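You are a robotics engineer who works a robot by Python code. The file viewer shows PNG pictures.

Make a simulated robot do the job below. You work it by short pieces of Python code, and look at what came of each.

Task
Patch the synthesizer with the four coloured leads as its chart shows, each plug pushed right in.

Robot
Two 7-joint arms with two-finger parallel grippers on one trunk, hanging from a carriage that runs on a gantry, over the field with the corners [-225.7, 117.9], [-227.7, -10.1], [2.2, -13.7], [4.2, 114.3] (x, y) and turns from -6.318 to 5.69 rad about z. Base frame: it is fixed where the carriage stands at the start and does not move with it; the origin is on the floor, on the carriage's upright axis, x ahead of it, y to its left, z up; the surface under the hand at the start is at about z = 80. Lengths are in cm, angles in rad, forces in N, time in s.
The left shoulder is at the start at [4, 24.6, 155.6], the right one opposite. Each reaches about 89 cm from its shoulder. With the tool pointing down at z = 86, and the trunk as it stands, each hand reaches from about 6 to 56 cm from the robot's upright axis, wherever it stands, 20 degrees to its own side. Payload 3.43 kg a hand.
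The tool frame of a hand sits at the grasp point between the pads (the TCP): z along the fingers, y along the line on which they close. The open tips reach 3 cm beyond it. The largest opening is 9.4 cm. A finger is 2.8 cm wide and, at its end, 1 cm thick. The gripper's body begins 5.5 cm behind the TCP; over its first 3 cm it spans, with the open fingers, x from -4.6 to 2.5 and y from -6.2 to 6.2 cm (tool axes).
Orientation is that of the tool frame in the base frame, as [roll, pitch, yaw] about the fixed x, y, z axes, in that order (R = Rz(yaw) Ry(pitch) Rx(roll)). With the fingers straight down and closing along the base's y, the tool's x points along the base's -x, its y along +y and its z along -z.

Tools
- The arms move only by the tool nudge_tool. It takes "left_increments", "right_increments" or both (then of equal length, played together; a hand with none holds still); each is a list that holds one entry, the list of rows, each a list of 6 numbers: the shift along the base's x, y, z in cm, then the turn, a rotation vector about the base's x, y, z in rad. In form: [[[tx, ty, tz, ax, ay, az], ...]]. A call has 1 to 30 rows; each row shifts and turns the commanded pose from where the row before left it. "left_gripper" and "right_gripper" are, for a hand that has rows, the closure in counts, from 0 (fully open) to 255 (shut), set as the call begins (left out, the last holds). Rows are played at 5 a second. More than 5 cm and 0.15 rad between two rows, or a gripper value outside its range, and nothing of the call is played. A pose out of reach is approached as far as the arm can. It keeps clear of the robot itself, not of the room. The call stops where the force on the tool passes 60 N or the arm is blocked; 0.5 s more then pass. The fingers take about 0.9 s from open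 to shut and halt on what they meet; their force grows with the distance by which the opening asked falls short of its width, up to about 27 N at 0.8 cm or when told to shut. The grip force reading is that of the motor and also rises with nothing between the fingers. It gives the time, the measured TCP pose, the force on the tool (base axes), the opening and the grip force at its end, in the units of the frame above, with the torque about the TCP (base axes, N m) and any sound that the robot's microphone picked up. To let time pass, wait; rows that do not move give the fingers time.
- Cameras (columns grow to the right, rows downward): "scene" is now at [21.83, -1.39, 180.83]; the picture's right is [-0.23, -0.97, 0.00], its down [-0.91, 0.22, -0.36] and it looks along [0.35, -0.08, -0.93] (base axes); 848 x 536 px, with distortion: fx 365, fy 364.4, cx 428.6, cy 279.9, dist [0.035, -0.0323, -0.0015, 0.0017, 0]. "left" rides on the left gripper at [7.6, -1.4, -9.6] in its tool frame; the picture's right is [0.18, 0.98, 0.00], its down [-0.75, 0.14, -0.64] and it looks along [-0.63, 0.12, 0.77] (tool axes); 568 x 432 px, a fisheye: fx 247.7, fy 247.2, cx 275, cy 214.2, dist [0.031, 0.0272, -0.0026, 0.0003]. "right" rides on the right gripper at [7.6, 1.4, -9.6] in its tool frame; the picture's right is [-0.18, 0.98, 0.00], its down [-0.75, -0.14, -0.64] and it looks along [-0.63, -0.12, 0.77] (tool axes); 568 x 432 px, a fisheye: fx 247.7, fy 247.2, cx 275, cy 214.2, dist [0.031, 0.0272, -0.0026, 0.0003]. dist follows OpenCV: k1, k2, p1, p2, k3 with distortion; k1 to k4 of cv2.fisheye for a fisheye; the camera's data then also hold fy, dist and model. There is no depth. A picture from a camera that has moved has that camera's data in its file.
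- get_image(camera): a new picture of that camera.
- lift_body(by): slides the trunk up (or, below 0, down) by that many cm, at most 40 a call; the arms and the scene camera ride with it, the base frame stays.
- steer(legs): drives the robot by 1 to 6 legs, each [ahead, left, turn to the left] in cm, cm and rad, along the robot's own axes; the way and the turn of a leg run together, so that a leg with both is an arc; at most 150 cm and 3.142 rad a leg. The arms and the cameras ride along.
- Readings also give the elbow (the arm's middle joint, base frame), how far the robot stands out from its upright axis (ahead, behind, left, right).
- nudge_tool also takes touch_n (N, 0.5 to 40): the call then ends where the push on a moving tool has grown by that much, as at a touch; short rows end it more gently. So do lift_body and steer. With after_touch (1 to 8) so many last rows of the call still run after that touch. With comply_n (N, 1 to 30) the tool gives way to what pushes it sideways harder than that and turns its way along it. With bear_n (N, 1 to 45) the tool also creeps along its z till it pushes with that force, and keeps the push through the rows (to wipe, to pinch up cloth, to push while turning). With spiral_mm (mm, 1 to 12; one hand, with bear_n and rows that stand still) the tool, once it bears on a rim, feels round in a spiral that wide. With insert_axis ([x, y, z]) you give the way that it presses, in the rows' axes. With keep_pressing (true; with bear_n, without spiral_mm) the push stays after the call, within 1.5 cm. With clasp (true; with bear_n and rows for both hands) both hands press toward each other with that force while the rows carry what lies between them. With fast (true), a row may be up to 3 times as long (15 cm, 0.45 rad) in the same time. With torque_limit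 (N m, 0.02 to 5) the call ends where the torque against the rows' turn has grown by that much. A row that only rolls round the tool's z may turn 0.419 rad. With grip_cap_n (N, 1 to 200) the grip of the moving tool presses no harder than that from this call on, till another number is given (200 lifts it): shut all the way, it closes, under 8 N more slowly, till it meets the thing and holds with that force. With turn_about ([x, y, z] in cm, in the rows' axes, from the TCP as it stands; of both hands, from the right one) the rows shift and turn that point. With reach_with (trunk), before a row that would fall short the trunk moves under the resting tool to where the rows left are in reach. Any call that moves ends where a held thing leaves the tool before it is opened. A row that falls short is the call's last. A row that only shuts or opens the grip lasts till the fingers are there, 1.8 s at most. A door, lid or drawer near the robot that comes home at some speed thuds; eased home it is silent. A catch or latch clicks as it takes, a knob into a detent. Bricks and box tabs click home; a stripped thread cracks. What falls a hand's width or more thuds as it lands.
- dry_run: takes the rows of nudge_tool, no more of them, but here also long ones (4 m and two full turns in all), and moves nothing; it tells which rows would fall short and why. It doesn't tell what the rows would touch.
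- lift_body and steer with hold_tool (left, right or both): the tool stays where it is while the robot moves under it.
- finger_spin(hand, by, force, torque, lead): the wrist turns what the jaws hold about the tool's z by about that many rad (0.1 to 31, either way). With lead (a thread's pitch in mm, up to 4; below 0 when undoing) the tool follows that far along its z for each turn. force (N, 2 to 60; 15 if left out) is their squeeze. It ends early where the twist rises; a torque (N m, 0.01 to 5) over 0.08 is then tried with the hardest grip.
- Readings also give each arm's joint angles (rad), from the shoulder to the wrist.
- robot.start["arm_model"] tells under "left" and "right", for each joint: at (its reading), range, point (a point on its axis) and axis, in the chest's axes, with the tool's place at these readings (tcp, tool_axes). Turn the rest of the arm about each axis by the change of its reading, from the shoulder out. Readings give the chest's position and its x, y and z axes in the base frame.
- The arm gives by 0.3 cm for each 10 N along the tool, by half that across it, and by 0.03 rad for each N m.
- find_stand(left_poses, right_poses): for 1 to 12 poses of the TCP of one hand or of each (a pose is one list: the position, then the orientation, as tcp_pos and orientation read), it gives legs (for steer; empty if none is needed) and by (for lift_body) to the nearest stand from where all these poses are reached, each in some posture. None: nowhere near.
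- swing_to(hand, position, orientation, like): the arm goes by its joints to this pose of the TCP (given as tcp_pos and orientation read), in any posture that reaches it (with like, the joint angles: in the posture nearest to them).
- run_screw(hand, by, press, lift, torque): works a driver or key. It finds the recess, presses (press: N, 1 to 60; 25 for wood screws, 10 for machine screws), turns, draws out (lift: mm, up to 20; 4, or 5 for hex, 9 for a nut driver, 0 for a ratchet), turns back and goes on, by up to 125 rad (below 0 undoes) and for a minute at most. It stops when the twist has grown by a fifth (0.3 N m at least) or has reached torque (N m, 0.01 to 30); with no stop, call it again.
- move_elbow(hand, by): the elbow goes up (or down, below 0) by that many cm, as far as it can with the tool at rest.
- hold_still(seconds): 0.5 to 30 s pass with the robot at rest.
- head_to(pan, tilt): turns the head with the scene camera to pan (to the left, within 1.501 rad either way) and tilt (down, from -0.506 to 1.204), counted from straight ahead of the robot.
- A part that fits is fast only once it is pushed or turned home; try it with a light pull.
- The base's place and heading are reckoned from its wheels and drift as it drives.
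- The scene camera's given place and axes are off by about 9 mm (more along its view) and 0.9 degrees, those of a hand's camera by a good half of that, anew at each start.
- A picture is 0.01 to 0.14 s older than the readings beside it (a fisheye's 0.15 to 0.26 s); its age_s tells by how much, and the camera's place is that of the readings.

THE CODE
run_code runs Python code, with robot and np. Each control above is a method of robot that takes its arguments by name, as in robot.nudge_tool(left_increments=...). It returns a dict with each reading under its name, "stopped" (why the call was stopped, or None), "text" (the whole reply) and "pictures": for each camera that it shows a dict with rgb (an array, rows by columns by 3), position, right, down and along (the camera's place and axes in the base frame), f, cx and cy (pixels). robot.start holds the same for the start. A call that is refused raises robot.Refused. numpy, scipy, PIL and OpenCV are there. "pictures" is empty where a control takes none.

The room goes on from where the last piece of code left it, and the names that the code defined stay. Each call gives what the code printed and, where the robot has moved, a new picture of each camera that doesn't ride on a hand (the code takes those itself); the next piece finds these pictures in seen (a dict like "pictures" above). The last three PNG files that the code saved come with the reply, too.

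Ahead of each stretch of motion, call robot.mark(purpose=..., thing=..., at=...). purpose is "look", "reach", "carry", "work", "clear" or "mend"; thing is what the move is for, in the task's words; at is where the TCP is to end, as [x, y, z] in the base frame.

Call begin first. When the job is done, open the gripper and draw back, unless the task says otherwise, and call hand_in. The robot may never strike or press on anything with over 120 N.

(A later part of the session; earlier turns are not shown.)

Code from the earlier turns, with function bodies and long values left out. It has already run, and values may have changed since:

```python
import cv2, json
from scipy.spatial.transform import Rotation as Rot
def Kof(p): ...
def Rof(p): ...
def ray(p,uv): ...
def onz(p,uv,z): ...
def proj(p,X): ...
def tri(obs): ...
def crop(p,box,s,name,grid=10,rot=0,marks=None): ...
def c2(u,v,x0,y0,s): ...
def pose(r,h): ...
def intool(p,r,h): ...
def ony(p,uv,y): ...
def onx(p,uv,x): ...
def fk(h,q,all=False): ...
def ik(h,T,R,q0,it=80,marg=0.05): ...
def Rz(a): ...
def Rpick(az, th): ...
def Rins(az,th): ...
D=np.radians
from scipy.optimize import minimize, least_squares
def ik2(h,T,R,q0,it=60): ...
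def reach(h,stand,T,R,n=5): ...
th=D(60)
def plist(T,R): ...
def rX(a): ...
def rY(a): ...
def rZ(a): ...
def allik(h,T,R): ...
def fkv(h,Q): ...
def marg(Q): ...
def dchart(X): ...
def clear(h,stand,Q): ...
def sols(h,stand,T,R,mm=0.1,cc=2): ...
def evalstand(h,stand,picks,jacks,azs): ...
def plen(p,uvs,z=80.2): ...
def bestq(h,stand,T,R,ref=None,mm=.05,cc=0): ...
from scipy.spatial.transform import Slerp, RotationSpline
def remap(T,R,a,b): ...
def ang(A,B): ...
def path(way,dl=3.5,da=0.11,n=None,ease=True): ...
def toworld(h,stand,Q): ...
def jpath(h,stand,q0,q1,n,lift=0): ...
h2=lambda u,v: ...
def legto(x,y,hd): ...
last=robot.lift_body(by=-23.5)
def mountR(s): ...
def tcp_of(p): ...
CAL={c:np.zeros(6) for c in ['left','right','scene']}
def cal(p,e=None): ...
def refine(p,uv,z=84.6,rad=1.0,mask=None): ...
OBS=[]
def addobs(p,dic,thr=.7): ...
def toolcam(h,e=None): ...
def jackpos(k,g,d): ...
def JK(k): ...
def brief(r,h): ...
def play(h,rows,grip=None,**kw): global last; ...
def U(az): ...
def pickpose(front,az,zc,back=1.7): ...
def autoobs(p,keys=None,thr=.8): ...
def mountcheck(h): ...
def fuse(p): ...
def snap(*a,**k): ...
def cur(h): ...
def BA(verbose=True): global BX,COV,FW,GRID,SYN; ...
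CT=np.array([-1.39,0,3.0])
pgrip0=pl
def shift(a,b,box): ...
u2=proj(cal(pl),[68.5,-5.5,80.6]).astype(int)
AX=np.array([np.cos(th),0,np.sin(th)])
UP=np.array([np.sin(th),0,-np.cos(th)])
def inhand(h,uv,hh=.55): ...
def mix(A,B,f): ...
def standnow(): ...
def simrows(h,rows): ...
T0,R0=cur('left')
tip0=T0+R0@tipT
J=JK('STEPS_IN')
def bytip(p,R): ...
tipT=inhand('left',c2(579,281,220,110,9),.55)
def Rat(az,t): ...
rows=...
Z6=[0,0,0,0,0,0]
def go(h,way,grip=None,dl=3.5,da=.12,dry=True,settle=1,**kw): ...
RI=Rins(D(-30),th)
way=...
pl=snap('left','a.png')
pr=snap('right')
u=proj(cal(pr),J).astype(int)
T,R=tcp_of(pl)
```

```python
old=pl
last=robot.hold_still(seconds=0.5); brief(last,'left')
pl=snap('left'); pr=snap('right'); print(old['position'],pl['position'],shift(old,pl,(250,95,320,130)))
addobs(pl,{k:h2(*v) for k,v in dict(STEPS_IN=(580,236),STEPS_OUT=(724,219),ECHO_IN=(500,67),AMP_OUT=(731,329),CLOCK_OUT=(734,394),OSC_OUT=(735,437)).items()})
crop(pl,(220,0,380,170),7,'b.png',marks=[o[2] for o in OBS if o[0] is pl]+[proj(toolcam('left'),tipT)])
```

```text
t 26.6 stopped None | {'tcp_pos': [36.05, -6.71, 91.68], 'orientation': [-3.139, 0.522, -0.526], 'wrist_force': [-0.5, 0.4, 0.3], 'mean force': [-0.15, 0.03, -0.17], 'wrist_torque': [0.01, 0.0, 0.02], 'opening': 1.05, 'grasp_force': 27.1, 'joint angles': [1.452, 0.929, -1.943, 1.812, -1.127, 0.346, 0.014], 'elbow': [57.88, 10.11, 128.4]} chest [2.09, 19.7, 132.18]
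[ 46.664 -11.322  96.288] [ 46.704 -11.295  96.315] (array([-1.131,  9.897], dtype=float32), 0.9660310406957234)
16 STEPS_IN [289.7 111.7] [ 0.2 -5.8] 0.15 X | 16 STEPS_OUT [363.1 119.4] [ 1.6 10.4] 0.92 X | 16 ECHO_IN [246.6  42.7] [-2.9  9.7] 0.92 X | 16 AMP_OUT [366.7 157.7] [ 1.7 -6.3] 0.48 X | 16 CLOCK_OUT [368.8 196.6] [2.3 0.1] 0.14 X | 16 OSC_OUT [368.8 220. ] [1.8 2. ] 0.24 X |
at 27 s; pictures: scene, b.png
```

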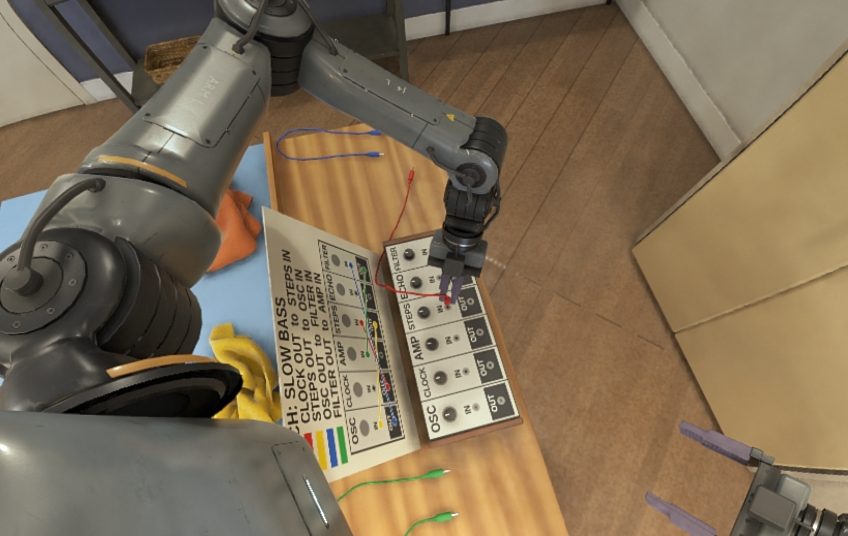

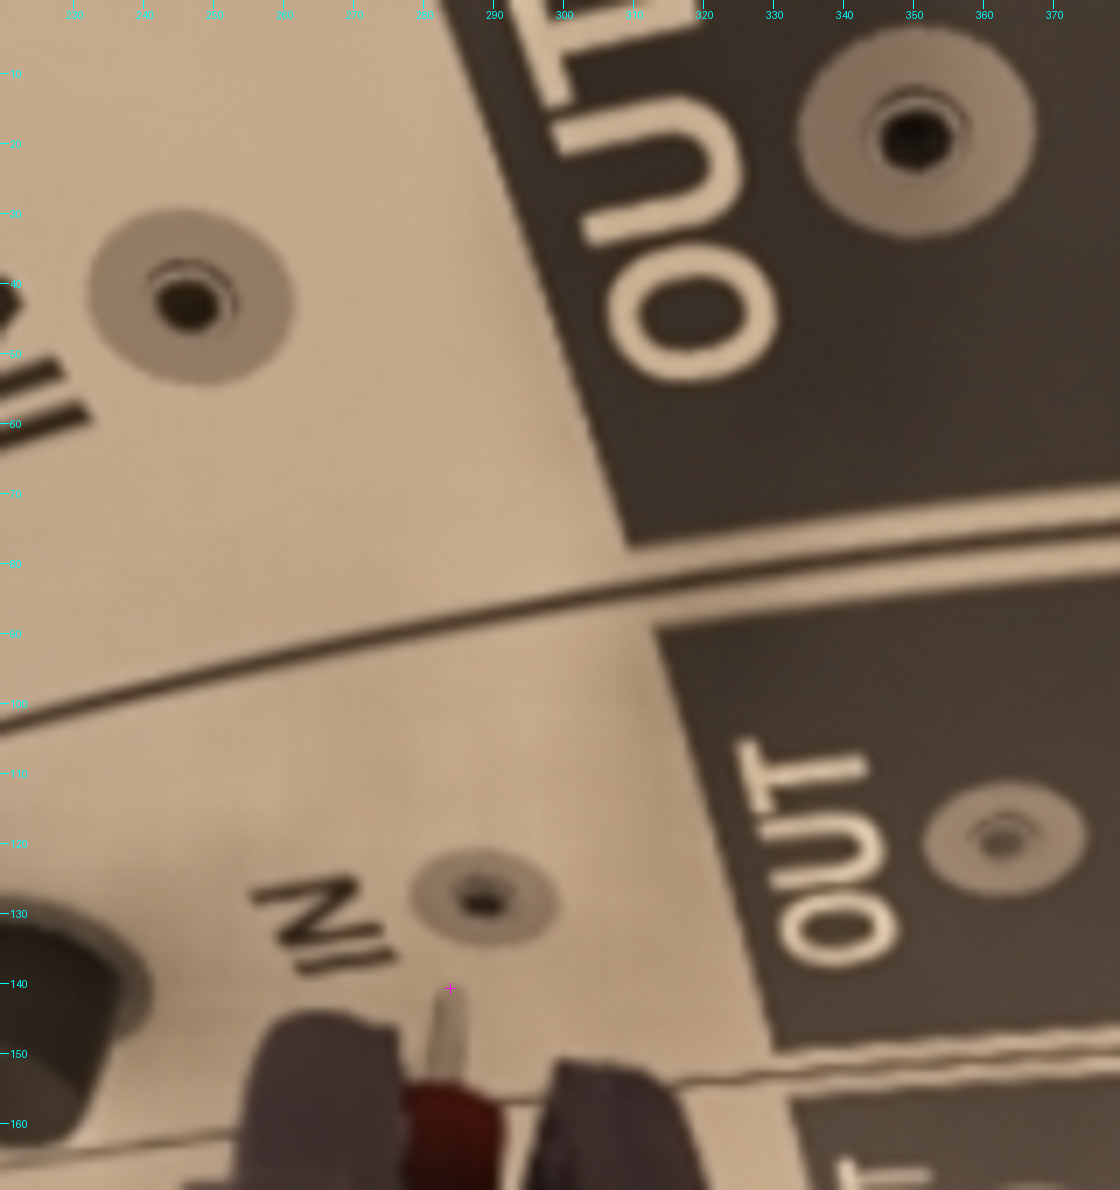

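```python
def refine(p,uv,z=None,rad=1.0):
    pc=cal(p); X=onz(pc,uv,GRID[0]); J=np.array([(proj(pc,X+d)-proj(pc,X-d))/.6 for d in ([.3,0,0],[0,.3,0])]).T; Ji=np.linalg.inv(J)
    g=p['rgb'].astype(float).mean(2); w=int(np.abs(J).sum(1).max()*rad+4); u0,v0=int(round(uv[0])),int(round(uv[1]))
    if not(0<u0<g.shape[1] and 0<v0<g.shape[0]) or w>60: return np.array(uv),0
    gp=np.pad(g,w,constant_values=np.nan); G=gp[v0:v0+2*w+1,u0:u0+2*w+1]
    ss=4; t=(np.arange((2*w+1)*ss)+.5)/ss-.5-w; U_,V=np.meshgrid(t,t); t1=np.arange(-w,w+1); U1,V1=np.meshgrid(t1,t1)
    PL=onz(pc,np.c_[U_.ravel()+u0,V.ravel()+v0],GRID[0])[:,:2].reshape(U_.shape+(2,))-X[:2]; PL1=cv2.resize(PL,G.shape[::-1],interpolation=cv2.INTER_AREA)
    near=np.linalg.svd(J)[1].min()>6; d=np.zeros(2)
    for it in range(3):
        r1=np.linalg.norm(PL1-d,axis=-1); m=(r1<(rad if it==0 else .92))&np.isfinite(G)
        if near and it>0: m&=r1>.46
        if m.sum()<8: return np.array(uv),0
        def f(x):
            r=np.linalg.norm(PL-x,axis=-1); B=[np.ones(m.sum())]
            for r0 in ((.66,.74) if near and it>0 else (.2,.36,.7)):
                b=cv2.GaussianBlur(np.clip((r0-r)/.04+.5,0,1),(0,0),ss*.7); B.append(cv2.resize(b,G.shape[::-1],interpolation=cv2.INTER_AREA)[m])
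            B=np.array(B).T; return B@np.linalg.lstsq(B,G[m],rcond=None)[0]-G[m]
        o=least_squares(lambda x:f(x-1),d+1,diff_step=.005,x_scale=.1); d=o.x-1
    return proj(pc,X+np.r_[d,0]),1-o.fun.var()/G[m].var()
autoobs(pl,['STEPS_IN','STEPS_OUT','ECHO_IN','ECHO_OUT','AMP_OUT','CLOCK_OUT','OSC_OUT'])
autoobs(pr,['OSC_IN','OSC_OUT','CLOCK_IN','CLOCK_OUT','AMP_IN','AMP_OUT','STEPS_IN','STEPS_OUT'])
OBS[:]=[o for o in OBS if o[0]['id'] not in (10,6)]
BA()
def locate(p):
    # panel offset (3) from this one picture, small rotation allowed
    ob=[o for o in OBS if o[0] is p]; X=np.array([JK(o[1]) for o in ob]); us=np.array([o[2] for o in ob])
    def f(x): return np.r_[(proj(cal(p,CAL[p['cam']]+np.r_[0,0,0,x[3:]]),X+x[:3])-us).ravel()/.2,x[:3]/[.2,.2,.1],x[3:]/.0015]
    o=least_squares(f,np.zeros(6),loss='soft_l1',f_scale=2); print('locate',o.x,'rms',(o.fun[:-6]*.2).std().round(2),len(ob)); return o.x
def jackrel(p,k,tip):
    x=locate(p); c=cal(p,CAL[p['cam']]+np.r_[0,0,0,x[3:]]); tc=toolcam(p['cam'])
    tipw=c['position']+Rof(c)@Rof(tc).T@(tip-tc['position']); return JK(k)+x[:3]-tipw
tipT=inhand('left',c2(586,455,220,90,9),.55); print(tipT)
d=jackrel(pl,'STEPS_IN',tipT); print('jack - tip',d)
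x=locate(pr); c=cal(pr,CAL['right']+np.r_[0,0,0,x[3:]]); J=JK('STEPS_IN'); tp=J+x[:3]-d; u=proj(c,J).astype(int)
crop(pr,(u[0]-20,u[1]-8,u[0]+25,u[1]+37),22,'c.png',marks=proj(c,[J+x[:3],tp,tp+[0,0,1.4],tp+[0,0,2.5],tp+[0,0,4.1]]))
```

```text
16 STEPS_IN [288.6 128.5] [-0.4  1. ] 0.96  | 16 STEPS_OUT [363.1 119.7] [0.  0.7] 0.99  | 16 ECHO_IN [246.6  42.4] [-0.3  0.5] 0.98  | 16 ECHO_OUT [350.9  18.8] [0.6 0.4] 0.95  | 16 AMP_OUT [366.3 173.5] [-0.1  0.5] 0.99  | 16 CLOCK_OUT [367.  205.1] [-0.2  0.6] 0.94  | 16 OSC_OUT [367.  225.1] [-0.3  0.5] 0.97  | 
17 OSC_IN [320.3  73.1] [-0.2  0. ] 0.97  | 17 OSC_OUT [296.5  67.6] [-0.2  0. ] 0.92  | 17 CLOCK_IN [295.3  89.1] [-0.1  0. ] 0.97  | 17 CLOCK_OUT [272.6  86.1] [-0.2  0.1] 0.93  | 17 AMP_IN [275.2 102.5] [-0.3 -0.1] 0.97  | 17 AMP_OUT [254.  100.9] [-0.2 -0.1] 0.93  | 17 STEPS_IN [259.1 113.9] [-0.2 -0.1] 0.89  | 17 STEPS_OUT [239.4 113. ] [-0.2 -0.2] 0.83  | 
sscene scene 12 [ 0.02 -0.02  0.02] [0.04 0.03] | sleft left 8 [-0.01  0.   -0.07] [0.03 0.03] | sright right 2 [-0.01  0.02 -0.01] [0.02 0.02] | 7 left 11 [0.01 0.03 0.04] [0.03 0.04] | 4 left 7 [-0.01 -0.05  0.01] [0.04 0.06] | 3 right 6 [0.02 0.03 0.01] [0.03 0.03] | 8 scene 12 [-0.03  0.02 -0.  ] [0.05 0.03] | 16 left 7 [-0.   -0.01  0.02] [0.07 0.11] | 17 right 8 [ 0.   -0.03 -0.02] [0.04 0.07] | left 4.7 1 [-0.4 -0.2] | left 4.7 -1 [-0.1 -0. ] | left -4.7 1 [-0.3  0.2] | left -4.7 -1 [-0.2  0.3] | right -4.7 1 [ 0.  -0.6] | right -4.7 -1 [0.1 0.2] | right 4.7 1 [-0.3 -0.1] | right 4.7 -1 [0.3 0.4] | left 1.66 1 [ 0.3 -0.2] | left 1.66 -1 [ 0.5 -1. ] | left -1.66 1 [0.1 0.5] | 
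sd [0.02  0.038 0.068 0.001 0.001 0.001 0.036 0.044 0.076 0.002 0.002 0.002 0.4   0.281 0.168 0.003 0.005 0.002 0.063 0.011 0.01  0.012 0.046 0.02
 0.083 0.082 0.002 0.051 0.057 0.001]
{'left': array([-0.441,  0.343,  0.903,  0.003,  0.002, -0.005]), 'right': array([ 0.437,  0.063, -0.457, -0.004, -0.   , -0.001]), 'scene': array([-0.136, -0.621,  1.131,  0.002, -0.006,  0.01 ])} 
grid [85.518  6.601  4.804] finger [1.369 2.981 0.1  ] syn [[30.853, -8.292, -0.018], [30.905, -8.252, -0.017]]
[0.745 0.036 5.598]
locate [-0.001  0.     0.016 -0.     0.001  0.001] rms 0.1 7
jack - tip [-0.048 -0.184 -1.003]
locate [ 0.    -0.047 -0.021 -0.     0.    -0.   ] rms 0.06 8
at 27 s; pictures: c.png
```

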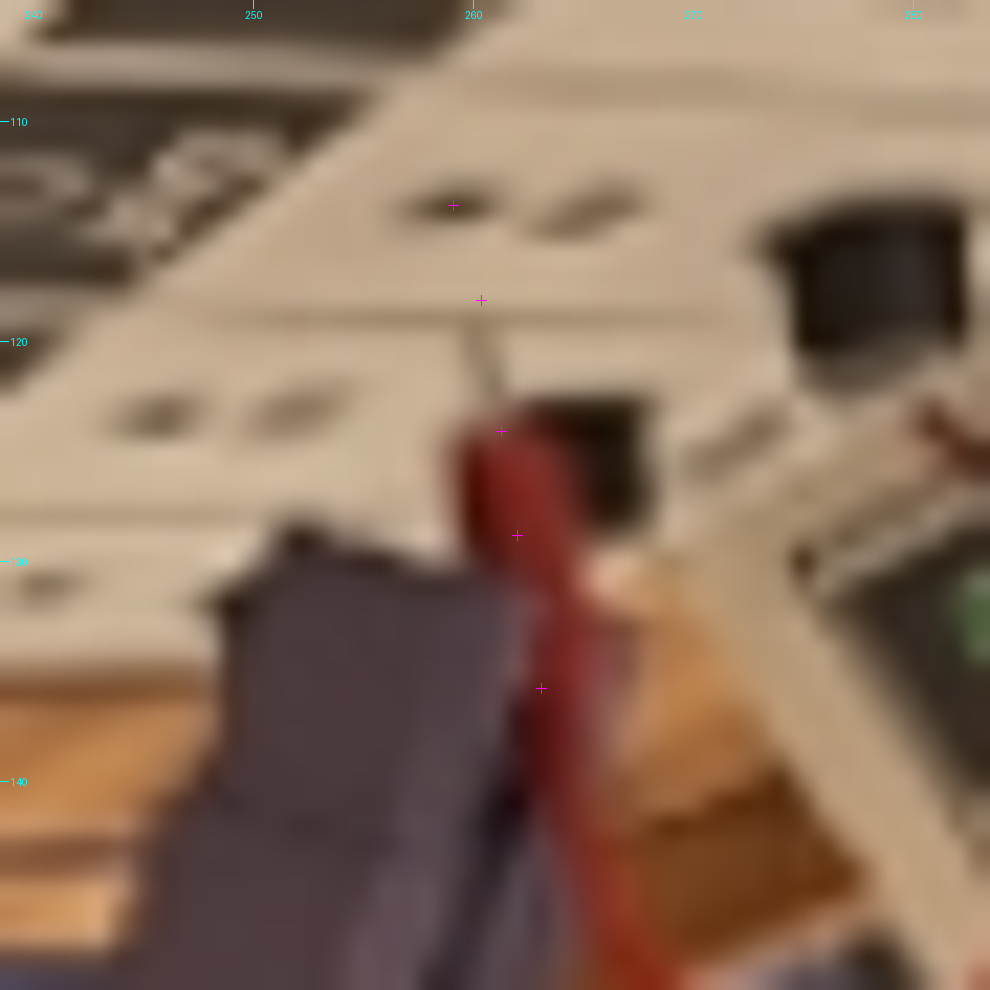

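```python
T0,R0=cur('left'); Tabove=T0.copy(); dabove=d.copy()
robot.mark(purpose='work',thing='red plug into STEPS IN',at=(T0+d-[0,0,1.4]).tolist())
rows=[[d[0],d[1],-.3,0,0,0],[0,0,-.35,0,0,0]]+[[0,0,-.15,0,0,0]]*15
play('left',rows,touch_n=10)
last=robot.hold_still(seconds=0.5); brief(last,'left')
pl=snap('left'); pr=snap('right'); print('depth',(Tabove+dabove-cur('left')[0]))
crop(pl,(220,90,340,210),9,'b.png',marks=[proj(toolcam('left'),tipT)])
crop(pr,(u[0]-20,u[1]-8,u[0]+25,u[1]+37),22,'c.png',marks=proj(c,[J+x[:3]]))
```

```text
t 29.1 stopped stopped in row 10 (left hand): the force on the tool changed by as much as was asked; the commanded pose now lies on the row's line, as far along as the tool got | {'tcp_pos': [36.06, -7.06, 90.34], 'orientation': [-3.138, 0.533, -0.528], 'wrist_force': [0.0, 0.6, 0.2], 'wrist_torque': [-0.01, 0.03, 0.02], 'opening': 1.05, 'grasp_force': 26.6, 'joint angles': [1.424, 0.906, -1.946, 1.768, -1.112, 0.349, -0.009], 'elbow': [57.45, 9.5, 127.4]} chest [2.09, 19.7, 132.17]
   >> stopped in row 10 (left hand): the force on the tool changed by as much as was asked; the commanded pose now lies on the row's line, as far along as the tool got
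t 29.6 stopped None | {'tcp_pos': [36.07, -7.05, 90.35], 'orientation': [-3.135, 0.527, -0.528], 'wrist_force': [-0.3, 1.0, 1.4], 'mean force': [-1.1, 0.92, 0.61], 'wrist_torque': [0.05, 0.08, 0.0], 'opening': 1.05, 'grasp_force': 26.3, 'joint angles': [1.424, 0.906, -1.946, 1.77, -1.114, 0.346, -0.007], 'elbow': [57.69, 9.47, 127.5]} chest [2.07, 19.71, 132.18]
depth [-0.087  0.099  0.283]
at 30 s; pictures: scene, b.png, c.png
```

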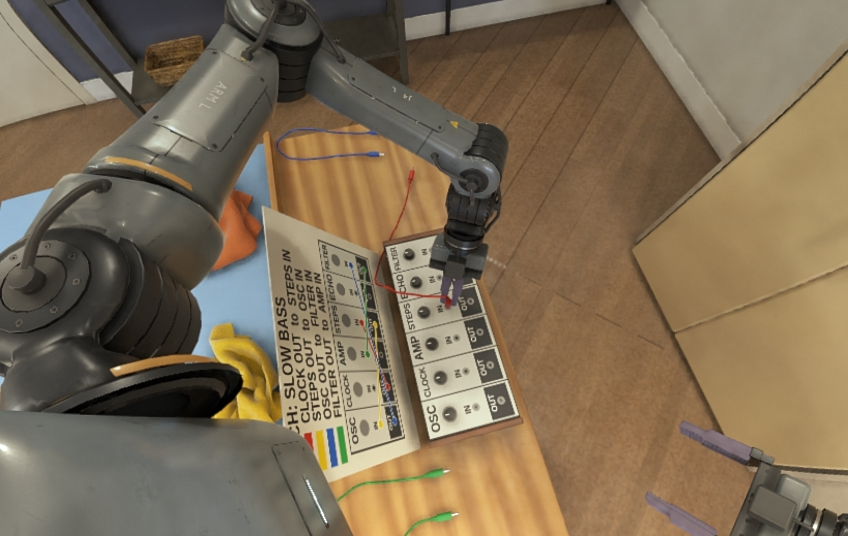

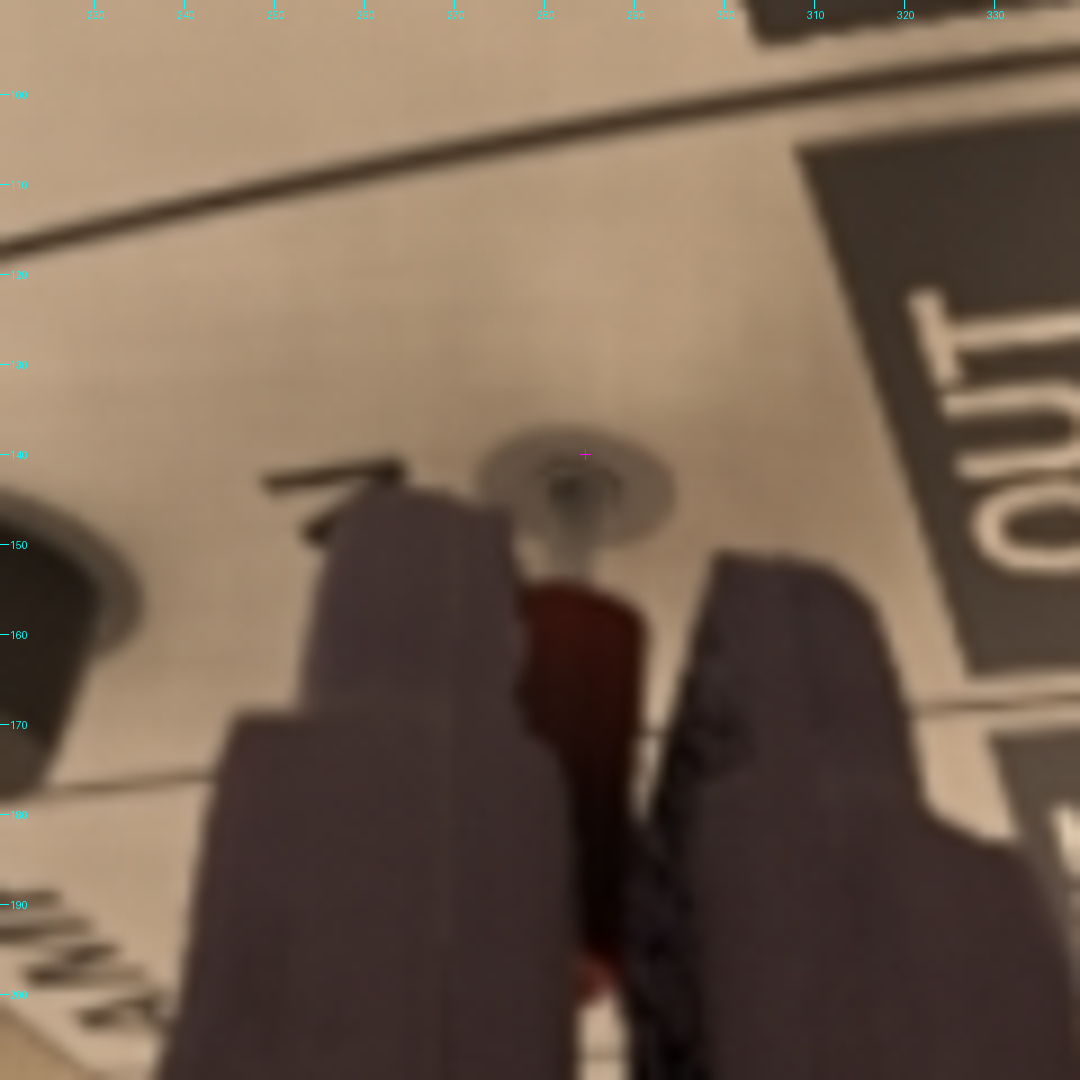

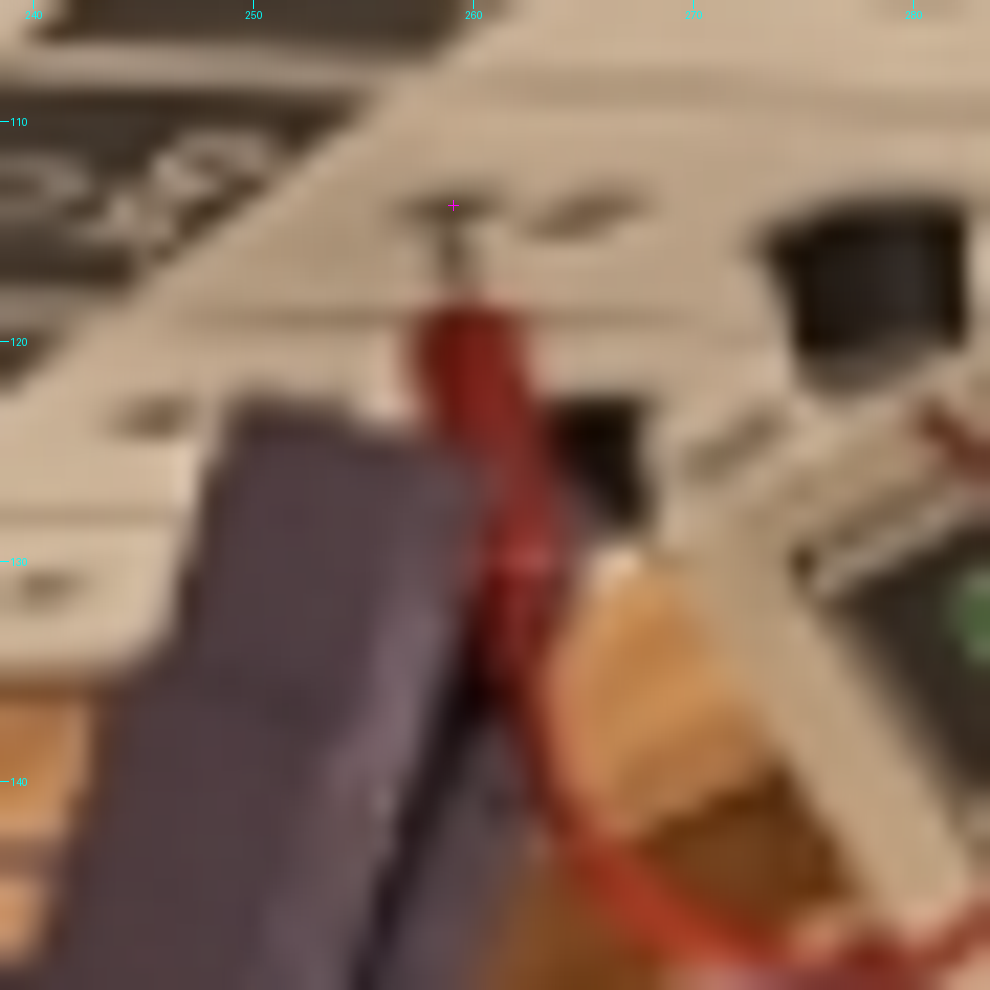

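```python
autoobs(pl,['STEPS_OUT','ECHO_IN','ECHO_OUT','AMP_OUT','CLOCK_OUT','OSC_OUT'])
d=jackrel(pl,'STEPS_IN',tipT); print('jack - tip',d)
```

```text
18 STEPS_OUT [361.4 136. ] [ 0.3 -0.2] 0.99  | 18 ECHO_IN [235.7  58.6] [-0.8 -0.6] 0.98  | 18 ECHO_OUT [347.6  33.1] [ 0.2 -1.1] 0.97  | 18 AMP_OUT [364.7 187.2] [0.1 0. ] 0.98  | 18 CLOCK_OUT [365.8 216.2] [0.1 0.3] 0.95  | 18 OSC_OUT [366.1 234.2] [0.1 0.3] 0.97  | 
locate [ 0.076 -0.018  0.053  0.     0.     0.   ] rms 0.07 6
jack - tip [0.001 0.042 0.31 ]
at 30 s; pictures: none, as the robot has not moved
```

```python
rows=[[-.05,.07,-.05,0,0,0]]+[[0,0,-.15,0,0,0]]*12
play('left',rows,touch_n=19)
last=robot.hold_still(seconds=0.5); brief(last,'left')
pl=snap('left'); pr=snap('right'); print('depth',(Tabove+dabove-cur('left')[0]))
crop(pl,(220,90,340,210),9,'b.png',marks=[proj(toolcam('left'),tipT)])
crop(pr,(u[0]-20,u[1]-8,u[0]+25,u[1]+37),22,'c.png',marks=proj(c,[J+x[:3]]))
```

```text
t 32.5 stopped None | {'tcp_pos': [36.11, -6.98, 89.19], 'orientation': [-3.14, 0.529, -0.533], 'wrist_force': [-0.3, 2.3, 15.9], 'wrist_torque': [0.28, 0.25, -0.06], 'opening': 1.05, 'grasp_force': 27.2, 'joint angles': [1.396, 0.892, -1.95, 1.747, -1.093, 0.335, -0.023], 'elbow': [57.09, 9.32, 126.91]} chest [2.22, 19.71, 132.16]
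   >> heard: snap
t 33.0 stopped None | {'tcp_pos': [36.11, -6.98, 89.18], 'orientation': [-3.14, 0.529, -0.533], 'wrist_force': [0.2, 2.7, 16.8], 'mean force': [0.43, 2.65, 16.75], 'wrist_torque': [0.24, 0.25, -0.05], 'opening': 1.05, 'grasp_force': 27.6, 'joint angles': [1.396, 0.892, -1.95, 1.745, -1.093, 0.335, -0.023], 'elbow': [57.09, 9.32, 126.91]} chest [2.22, 19.71, 132.15]
depth [-0.035  0.127  1.537]
at 33 s; pictures: scene, b.png, c.png
```

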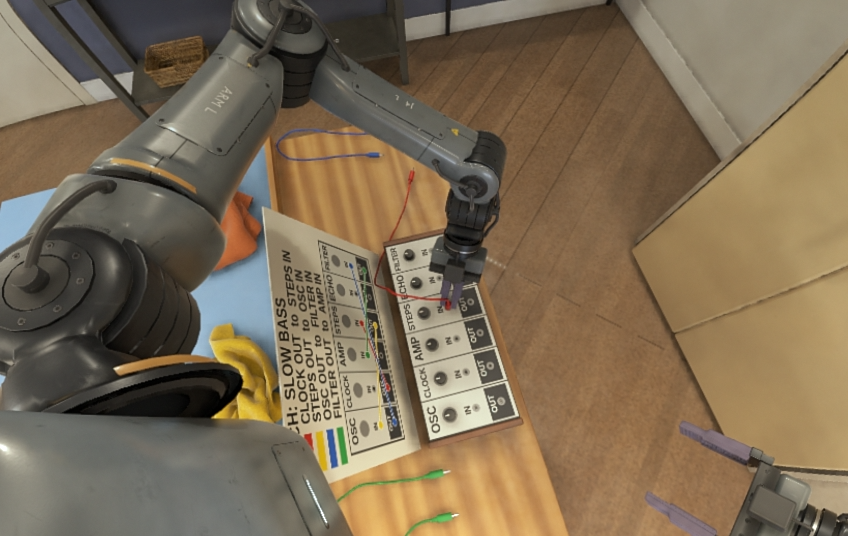

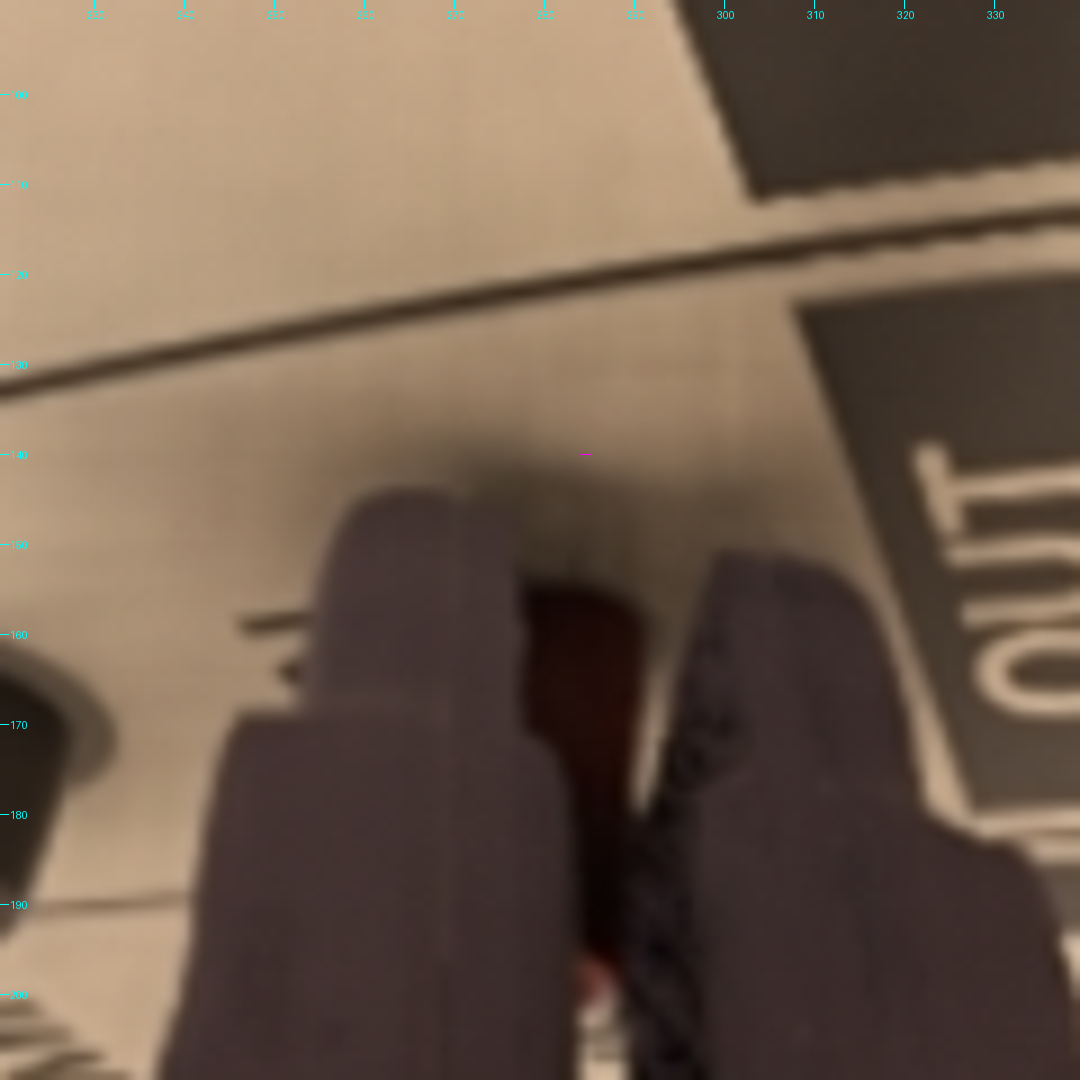

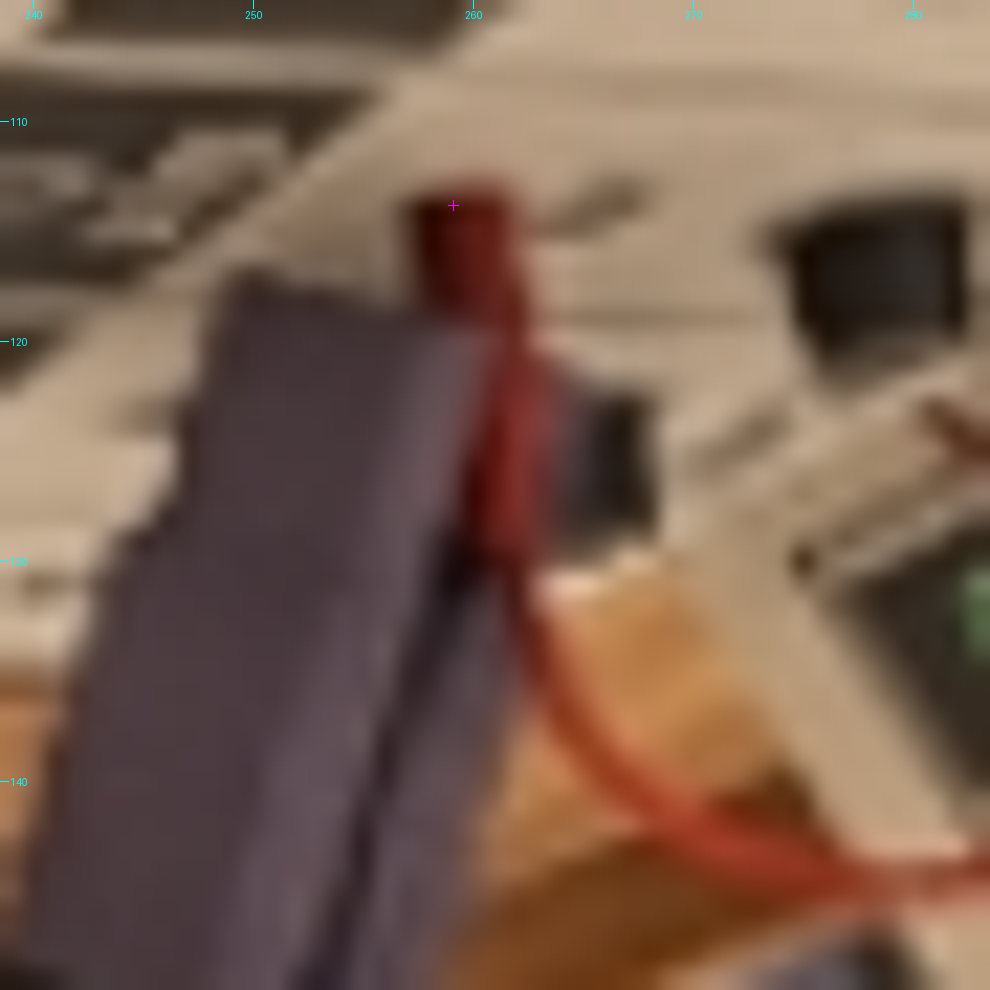

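```python
Tin=cur('left')[0]
play('left',[[0,0,.3,0,0,0],[0,0,.27,0,0,0],Z6,Z6,Z6]); print(cur('left')[0]-Tin)
ps=snap('scene'); crop(ps,(355,120,455,250),9,'a.png')
```

```text
t 34.1 stopped None | {'tcp_pos': [36.08, -6.95, 89.2], 'orientation': [3.142, 0.52, -0.532], 'wrist_force': [-1.1, 1.0, 2.3], 'mean force': [0.23, 0.46, 2.78], 'wrist_torque': [0.02, 0.03, 0.01], 'opening': 1.05, 'grasp_force': 27.1, 'joint angles': [1.398, 0.897, -1.948, 1.756, -1.093, 0.323, -0.017], 'elbow': [57.18, 9.54, 127.08]} chest [2.17, 19.72, 132.14]
[0.044 0.129 0.059]
at 34 s; pictures: scene, a.png
```

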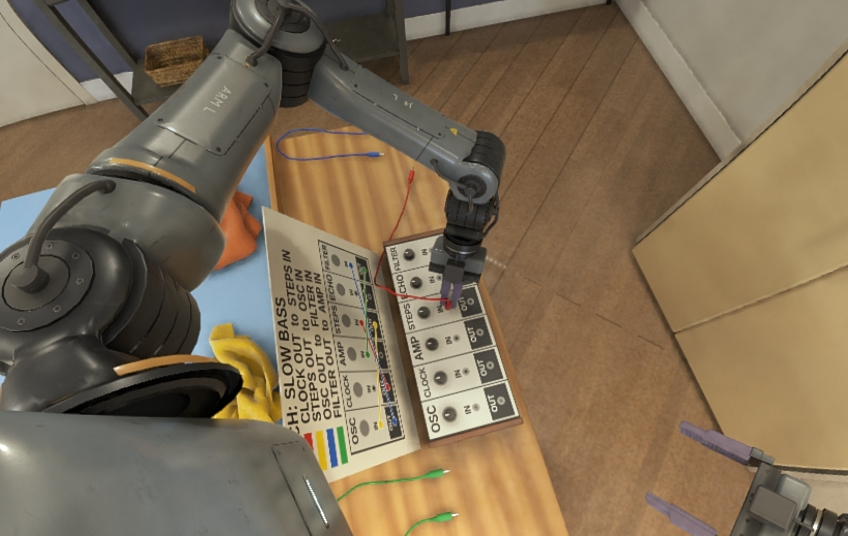

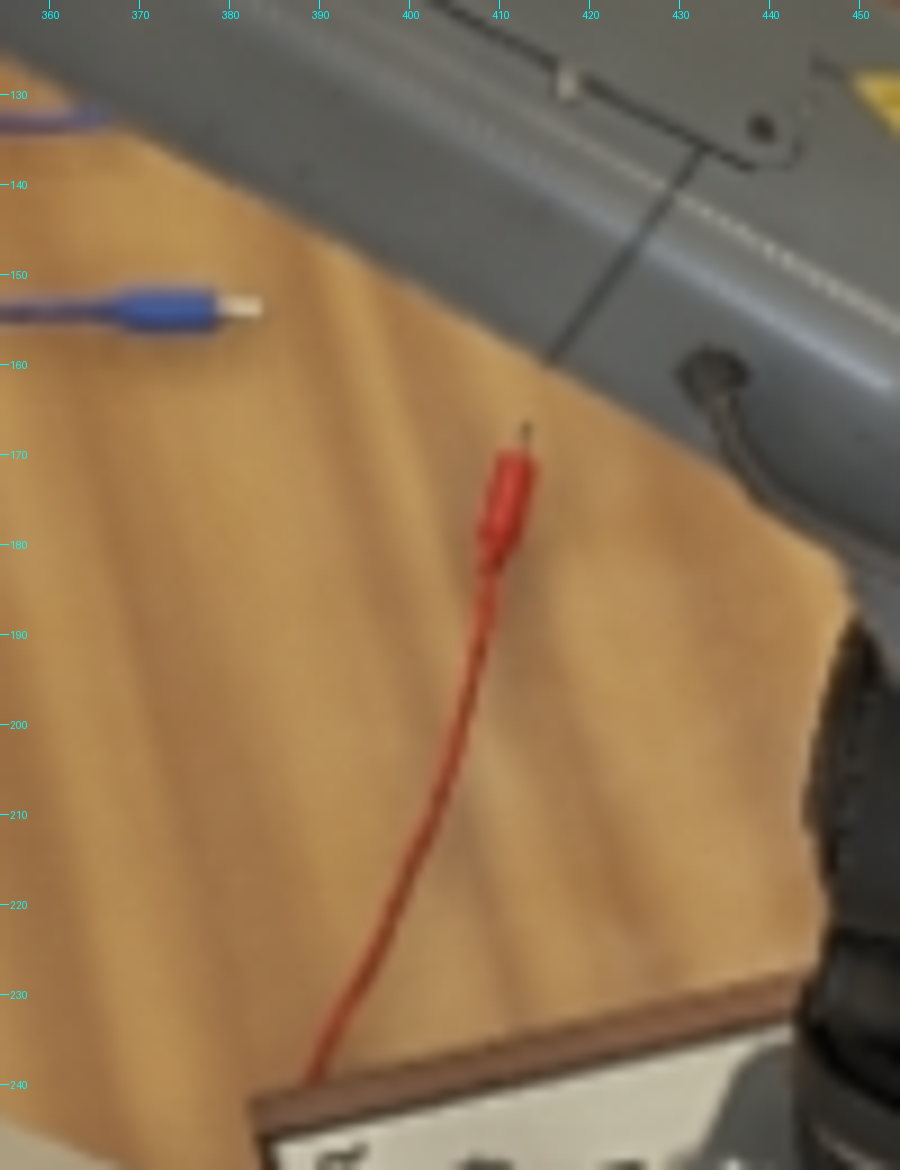

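```python
play('left',[[0,0,.24,0,0,0],Z6,Z6,Z6]); print(cur('left')[0]-Tin)
sc=cal(ps); q9=lambda u,v,z=80.6:onz(sc,c2(u,v,355,120,9),z)
f=q9(517,457); e=q9(492,570); az=np.arctan2(*(f-e)[1::-1]); print(f,e,np.degrees(az)); print('blue',q9(218,310),q9(110,311),'synth end',q9(248,1100,85.7),q9(800,970,85.7),'cable',q9(440,800,80.3),q9(318,1080,80.3))
print('chart corners',onz(sc,(263,208),106.7),onz(sc,(378,255),80))
T,R=pickpose(f,az,80.05,1.9); q=bestq('left',standnow(),T,R,np.array(last['left_joint angles'])); print(T,q,clear('left',standnow(),q[None]),toworld('left',standnow(),q)[0])
Q=sols('left',standnow(),T,R,0,-10); print(np.c_[Q,clear('left',standnow(),Q),toworld('left',standnow(),Q)[0][:,1]][::4].round(2))
```

```text
t 35.0 stopped None | {'tcp_pos': [35.98, -6.97, 89.11], 'orientation': [-3.137, 0.511, -0.53], 'wrist_force': [2.8, 0.1, -6.5], 'mean force': [2.14, 0.05, -6.16], 'wrist_torque': [-0.08, -0.21, -0.01], 'opening': 1.05, 'grasp_force': 27.2, 'joint angles': [1.4, 0.895, -1.946, 1.763, -1.094, 0.311, -0.01], 'elbow': [57.49, 9.6, 127.12]} chest [2.18, 19.74, 132.14]
[-0.071  0.047  0.015]
[72.463 -7.809 80.6  ] [68.985 -6.227 80.6  ] -24.47468579022725
blue [79.653 -0.799 80.6  ] [80.434  2.189 80.6  ] synth end [52.01   3.742 85.7  ] [ 51.927 -10.085  85.7  ] cable [62.396 -3.132 80.3  ] [55.004  1.926 80.3  ]
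chart corners [ 51.508  20.422 106.7  ] [51.957  5.464 80.   ]
[69.001 -6.234 82.754] [ 1.051  1.133 -2.144  1.585  0.249 -1.13  -0.9  ] [3.064] [[[ 26.825  23.585 132.14 ]
  [ 59.181  19.761 122.354]
  [ 55.69    5.908  97.726]
  [ 54.026   0.583  92.253]
  [ 69.002  -6.234  82.753]]]
[[  0.84   1.16  -1.89   1.58   0.36  -1.11  -1.1    1.72  58.78  22.02 120.58]
 [  1.05   1.13  -2.14   1.58   0.25  -1.13  -0.9    3.06  59.18  19.76 122.35]
 [  1.21   1.09  -2.34   1.59   0.12  -1.14  -0.7    4.25  59.25  17.46 123.85]
 [  1.33   1.02  -2.5    1.59  -0.    -1.15  -0.5    4.25  59.01  15.1  125.09]
 [  0.53   1.16  -1.5    1.57   0.49  -1.06  -1.35  -0.22  57.73  24.8  117.98]
 [  0.78   1.16  -1.82   1.58   0.39  -1.1   -1.15   1.39  58.63  22.58 120.1 ]
 [  0.4    1.14  -1.34   1.56   0.53  -1.04  -1.45  -1.18  57.11  25.88 116.82]
 [ -0.03   0.95  -0.71   1.55   0.65  -0.91  -1.9   -5.51  52.47  30.19 110.79]
 [ -0.06   0.92  -0.65   1.55   0.66  -0.89  -1.95  -5.48  51.74  30.57 110.06]
 [ -0.18   0.71  -0.33   1.55   0.65  -0.77  -2.25  -4.74  46.43  31.98 105.63]
 [ -0.19   0.67  -0.28   1.55   0.65  -0.75  -2.3   -4.72  45.39  32.04 104.92]
 [ -0.21   0.45  -0.05   1.56   0.59  -0.64  -2.55  -4.3   39.76  31.37 101.66]
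 [ -0.2    0.32   0.09   1.56   0.54  -0.58  -2.7   -4.77  36.18  30.12 100.09]
 [  1.14  -0.28   2.33   1.57  -0.51  -0.56   1.75   4.25  29.    -6.48 116.38]
 [  1.1   -0.31   2.27   1.57  -0.49  -0.54   1.8    4.25  27.99  -6.06 115.5 ]
 [ -0.14   0.1    0.32   1.57   0.42  -0.5   -2.95  -5.74  30.35  26.6   98.44]
 [  0.28  -0.38   1.09   1.59   0.01  -0.38   2.65  -0.2   20.41  10.64 101.34]
 [  0.11  -0.28   0.83   1.59   0.14  -0.4    2.85  -5.68  21.99  15.83  99.37]
 [  0.22   1.1   -1.11   1.56   0.59  -1.    -1.6   -2.66  55.91  27.46 114.93]
 [ -0.16   0.77  -0.42   1.55   0.66  -0.8   -2.17  -4.72  48.08  31.75 106.87]
 [ -0.21   0.37   0.04   1.56   0.56  -0.6   -2.65  -4.57  37.43  30.63 100.59]
 [ -0.15   0.12   0.3    1.57   0.43  -0.5   -2.93  -5.89  30.8   26.94  98.52]]
at 35 s; pictures: scene
```

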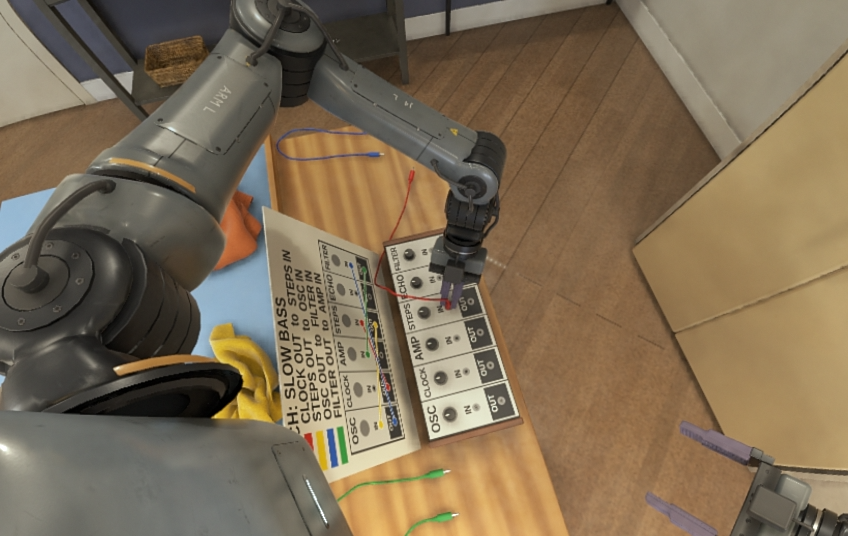

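```python
def setth(deg):
    global th,AX,UP
    th=D(deg); AX=np.array([np.cos(th),0,np.sin(th)]); UP=np.array([np.sin(th),0,-np.cos(th)])
setth(55)
T0,R0=cur('left'); T,R=pickpose(f,az,83.0,2.0)
way=[(T0+[2.5,-1.5,3.5],R0),(np.array([52,-10.5,95.]),Rat(-28,10)),(T+[-1.5,0,4.5],Rat(-25,48)),(T,R)]
rows=path([cur('left')]+way); s=simrows('left',rows); print(len(rows)); print(s[::3].round(2),s[-1].round(2))
assert s[:,8].min()>2.5
robot.mark(purpose='clear',thing='red plug in STEPS IN',at=way[0][0].tolist())
play('left',[[0,0,-.15,0,0,0],Z6,Z6],grip=165)
robot.mark(purpose='reach',thing='red lead, second plug',at=(T-[0,0,3]).tolist())
go('left',way,settle=3)
pl=snap('left','a.png'); pr=snap('right'); crop(pl,(220,120,340,240),9,'b.png'); crop(pr,(190,80,340,230),7,'c.png',rot=180,grid=0)
```

```text
18
[[  1.43   0.9   -1.94   1.75  -1.12   0.34  -0.02   0.    17.23  57.47   9.51 127.68]
 [  1.54   0.96  -1.95   1.79  -1.2    0.23  -0.03   0.    18.68  58.42  11.09 130.42]
 [  1.62   1.04  -1.98   1.87  -1.21  -0.05  -0.01   0.    19.24  59.29  13.42 131.79]
 [  1.64   1.12  -2.03   1.91  -1.18  -0.37  -0.03   0.    19.25  60.03  16.19 131.94]
 [  1.6    1.26  -2.12   1.92  -0.96  -0.72  -0.21   0.    15.58  60.73  21.13 130.85]
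 [  1.49   1.29  -2.28   1.83  -0.39  -1.01  -0.55   0.     9.82  60.7   22.64 129.13]] [  1.39   1.17  -2.39   1.7   -0.12  -1.07  -0.59   0.     7.02  60.18  19.13 127.16]
t 36.4 stopped None | {'tcp_pos': [35.8, -7.05, 89.14], 'orientation': [-3.141, 0.519, -0.533], 'wrist_force': [0.9, -0.5, 0.6], 'mean force': [0.37, -0.18, -0.76], 'wrist_torque': [0.0, 0.0, -0.02], 'opening': 3.33, 'grasp_force': 0.0, 'joint angles': [1.396, 0.895, -1.946, 1.758, -1.093, 0.319, -0.014], 'elbow': [57.17, 9.33, 126.89]} chest [2.05, 19.64, 132.1]
t 40.9 stopped None | {'tcp_pos': [69.1, -6.16, 85.77], 'orientation': [3.136, -0.958, -0.426], 'wrist_force': [0.1, 0.8, -0.2], 'mean force': [-0.11, -0.09, -0.14], 'wrist_torque': [0.0, 0.01, 0.02], 'opening': 3.33, 'grasp_force': 0.1, 'joint angles': [1.222, 1.23, -2.182, 1.703, -0.023, -1.068, -0.759], 'elbow': [59.98, 21.49, 125.68]} chest [2.05, 19.64, 132.05]
at 41 s; pictures: scene, a.png, b.png, c.png
```

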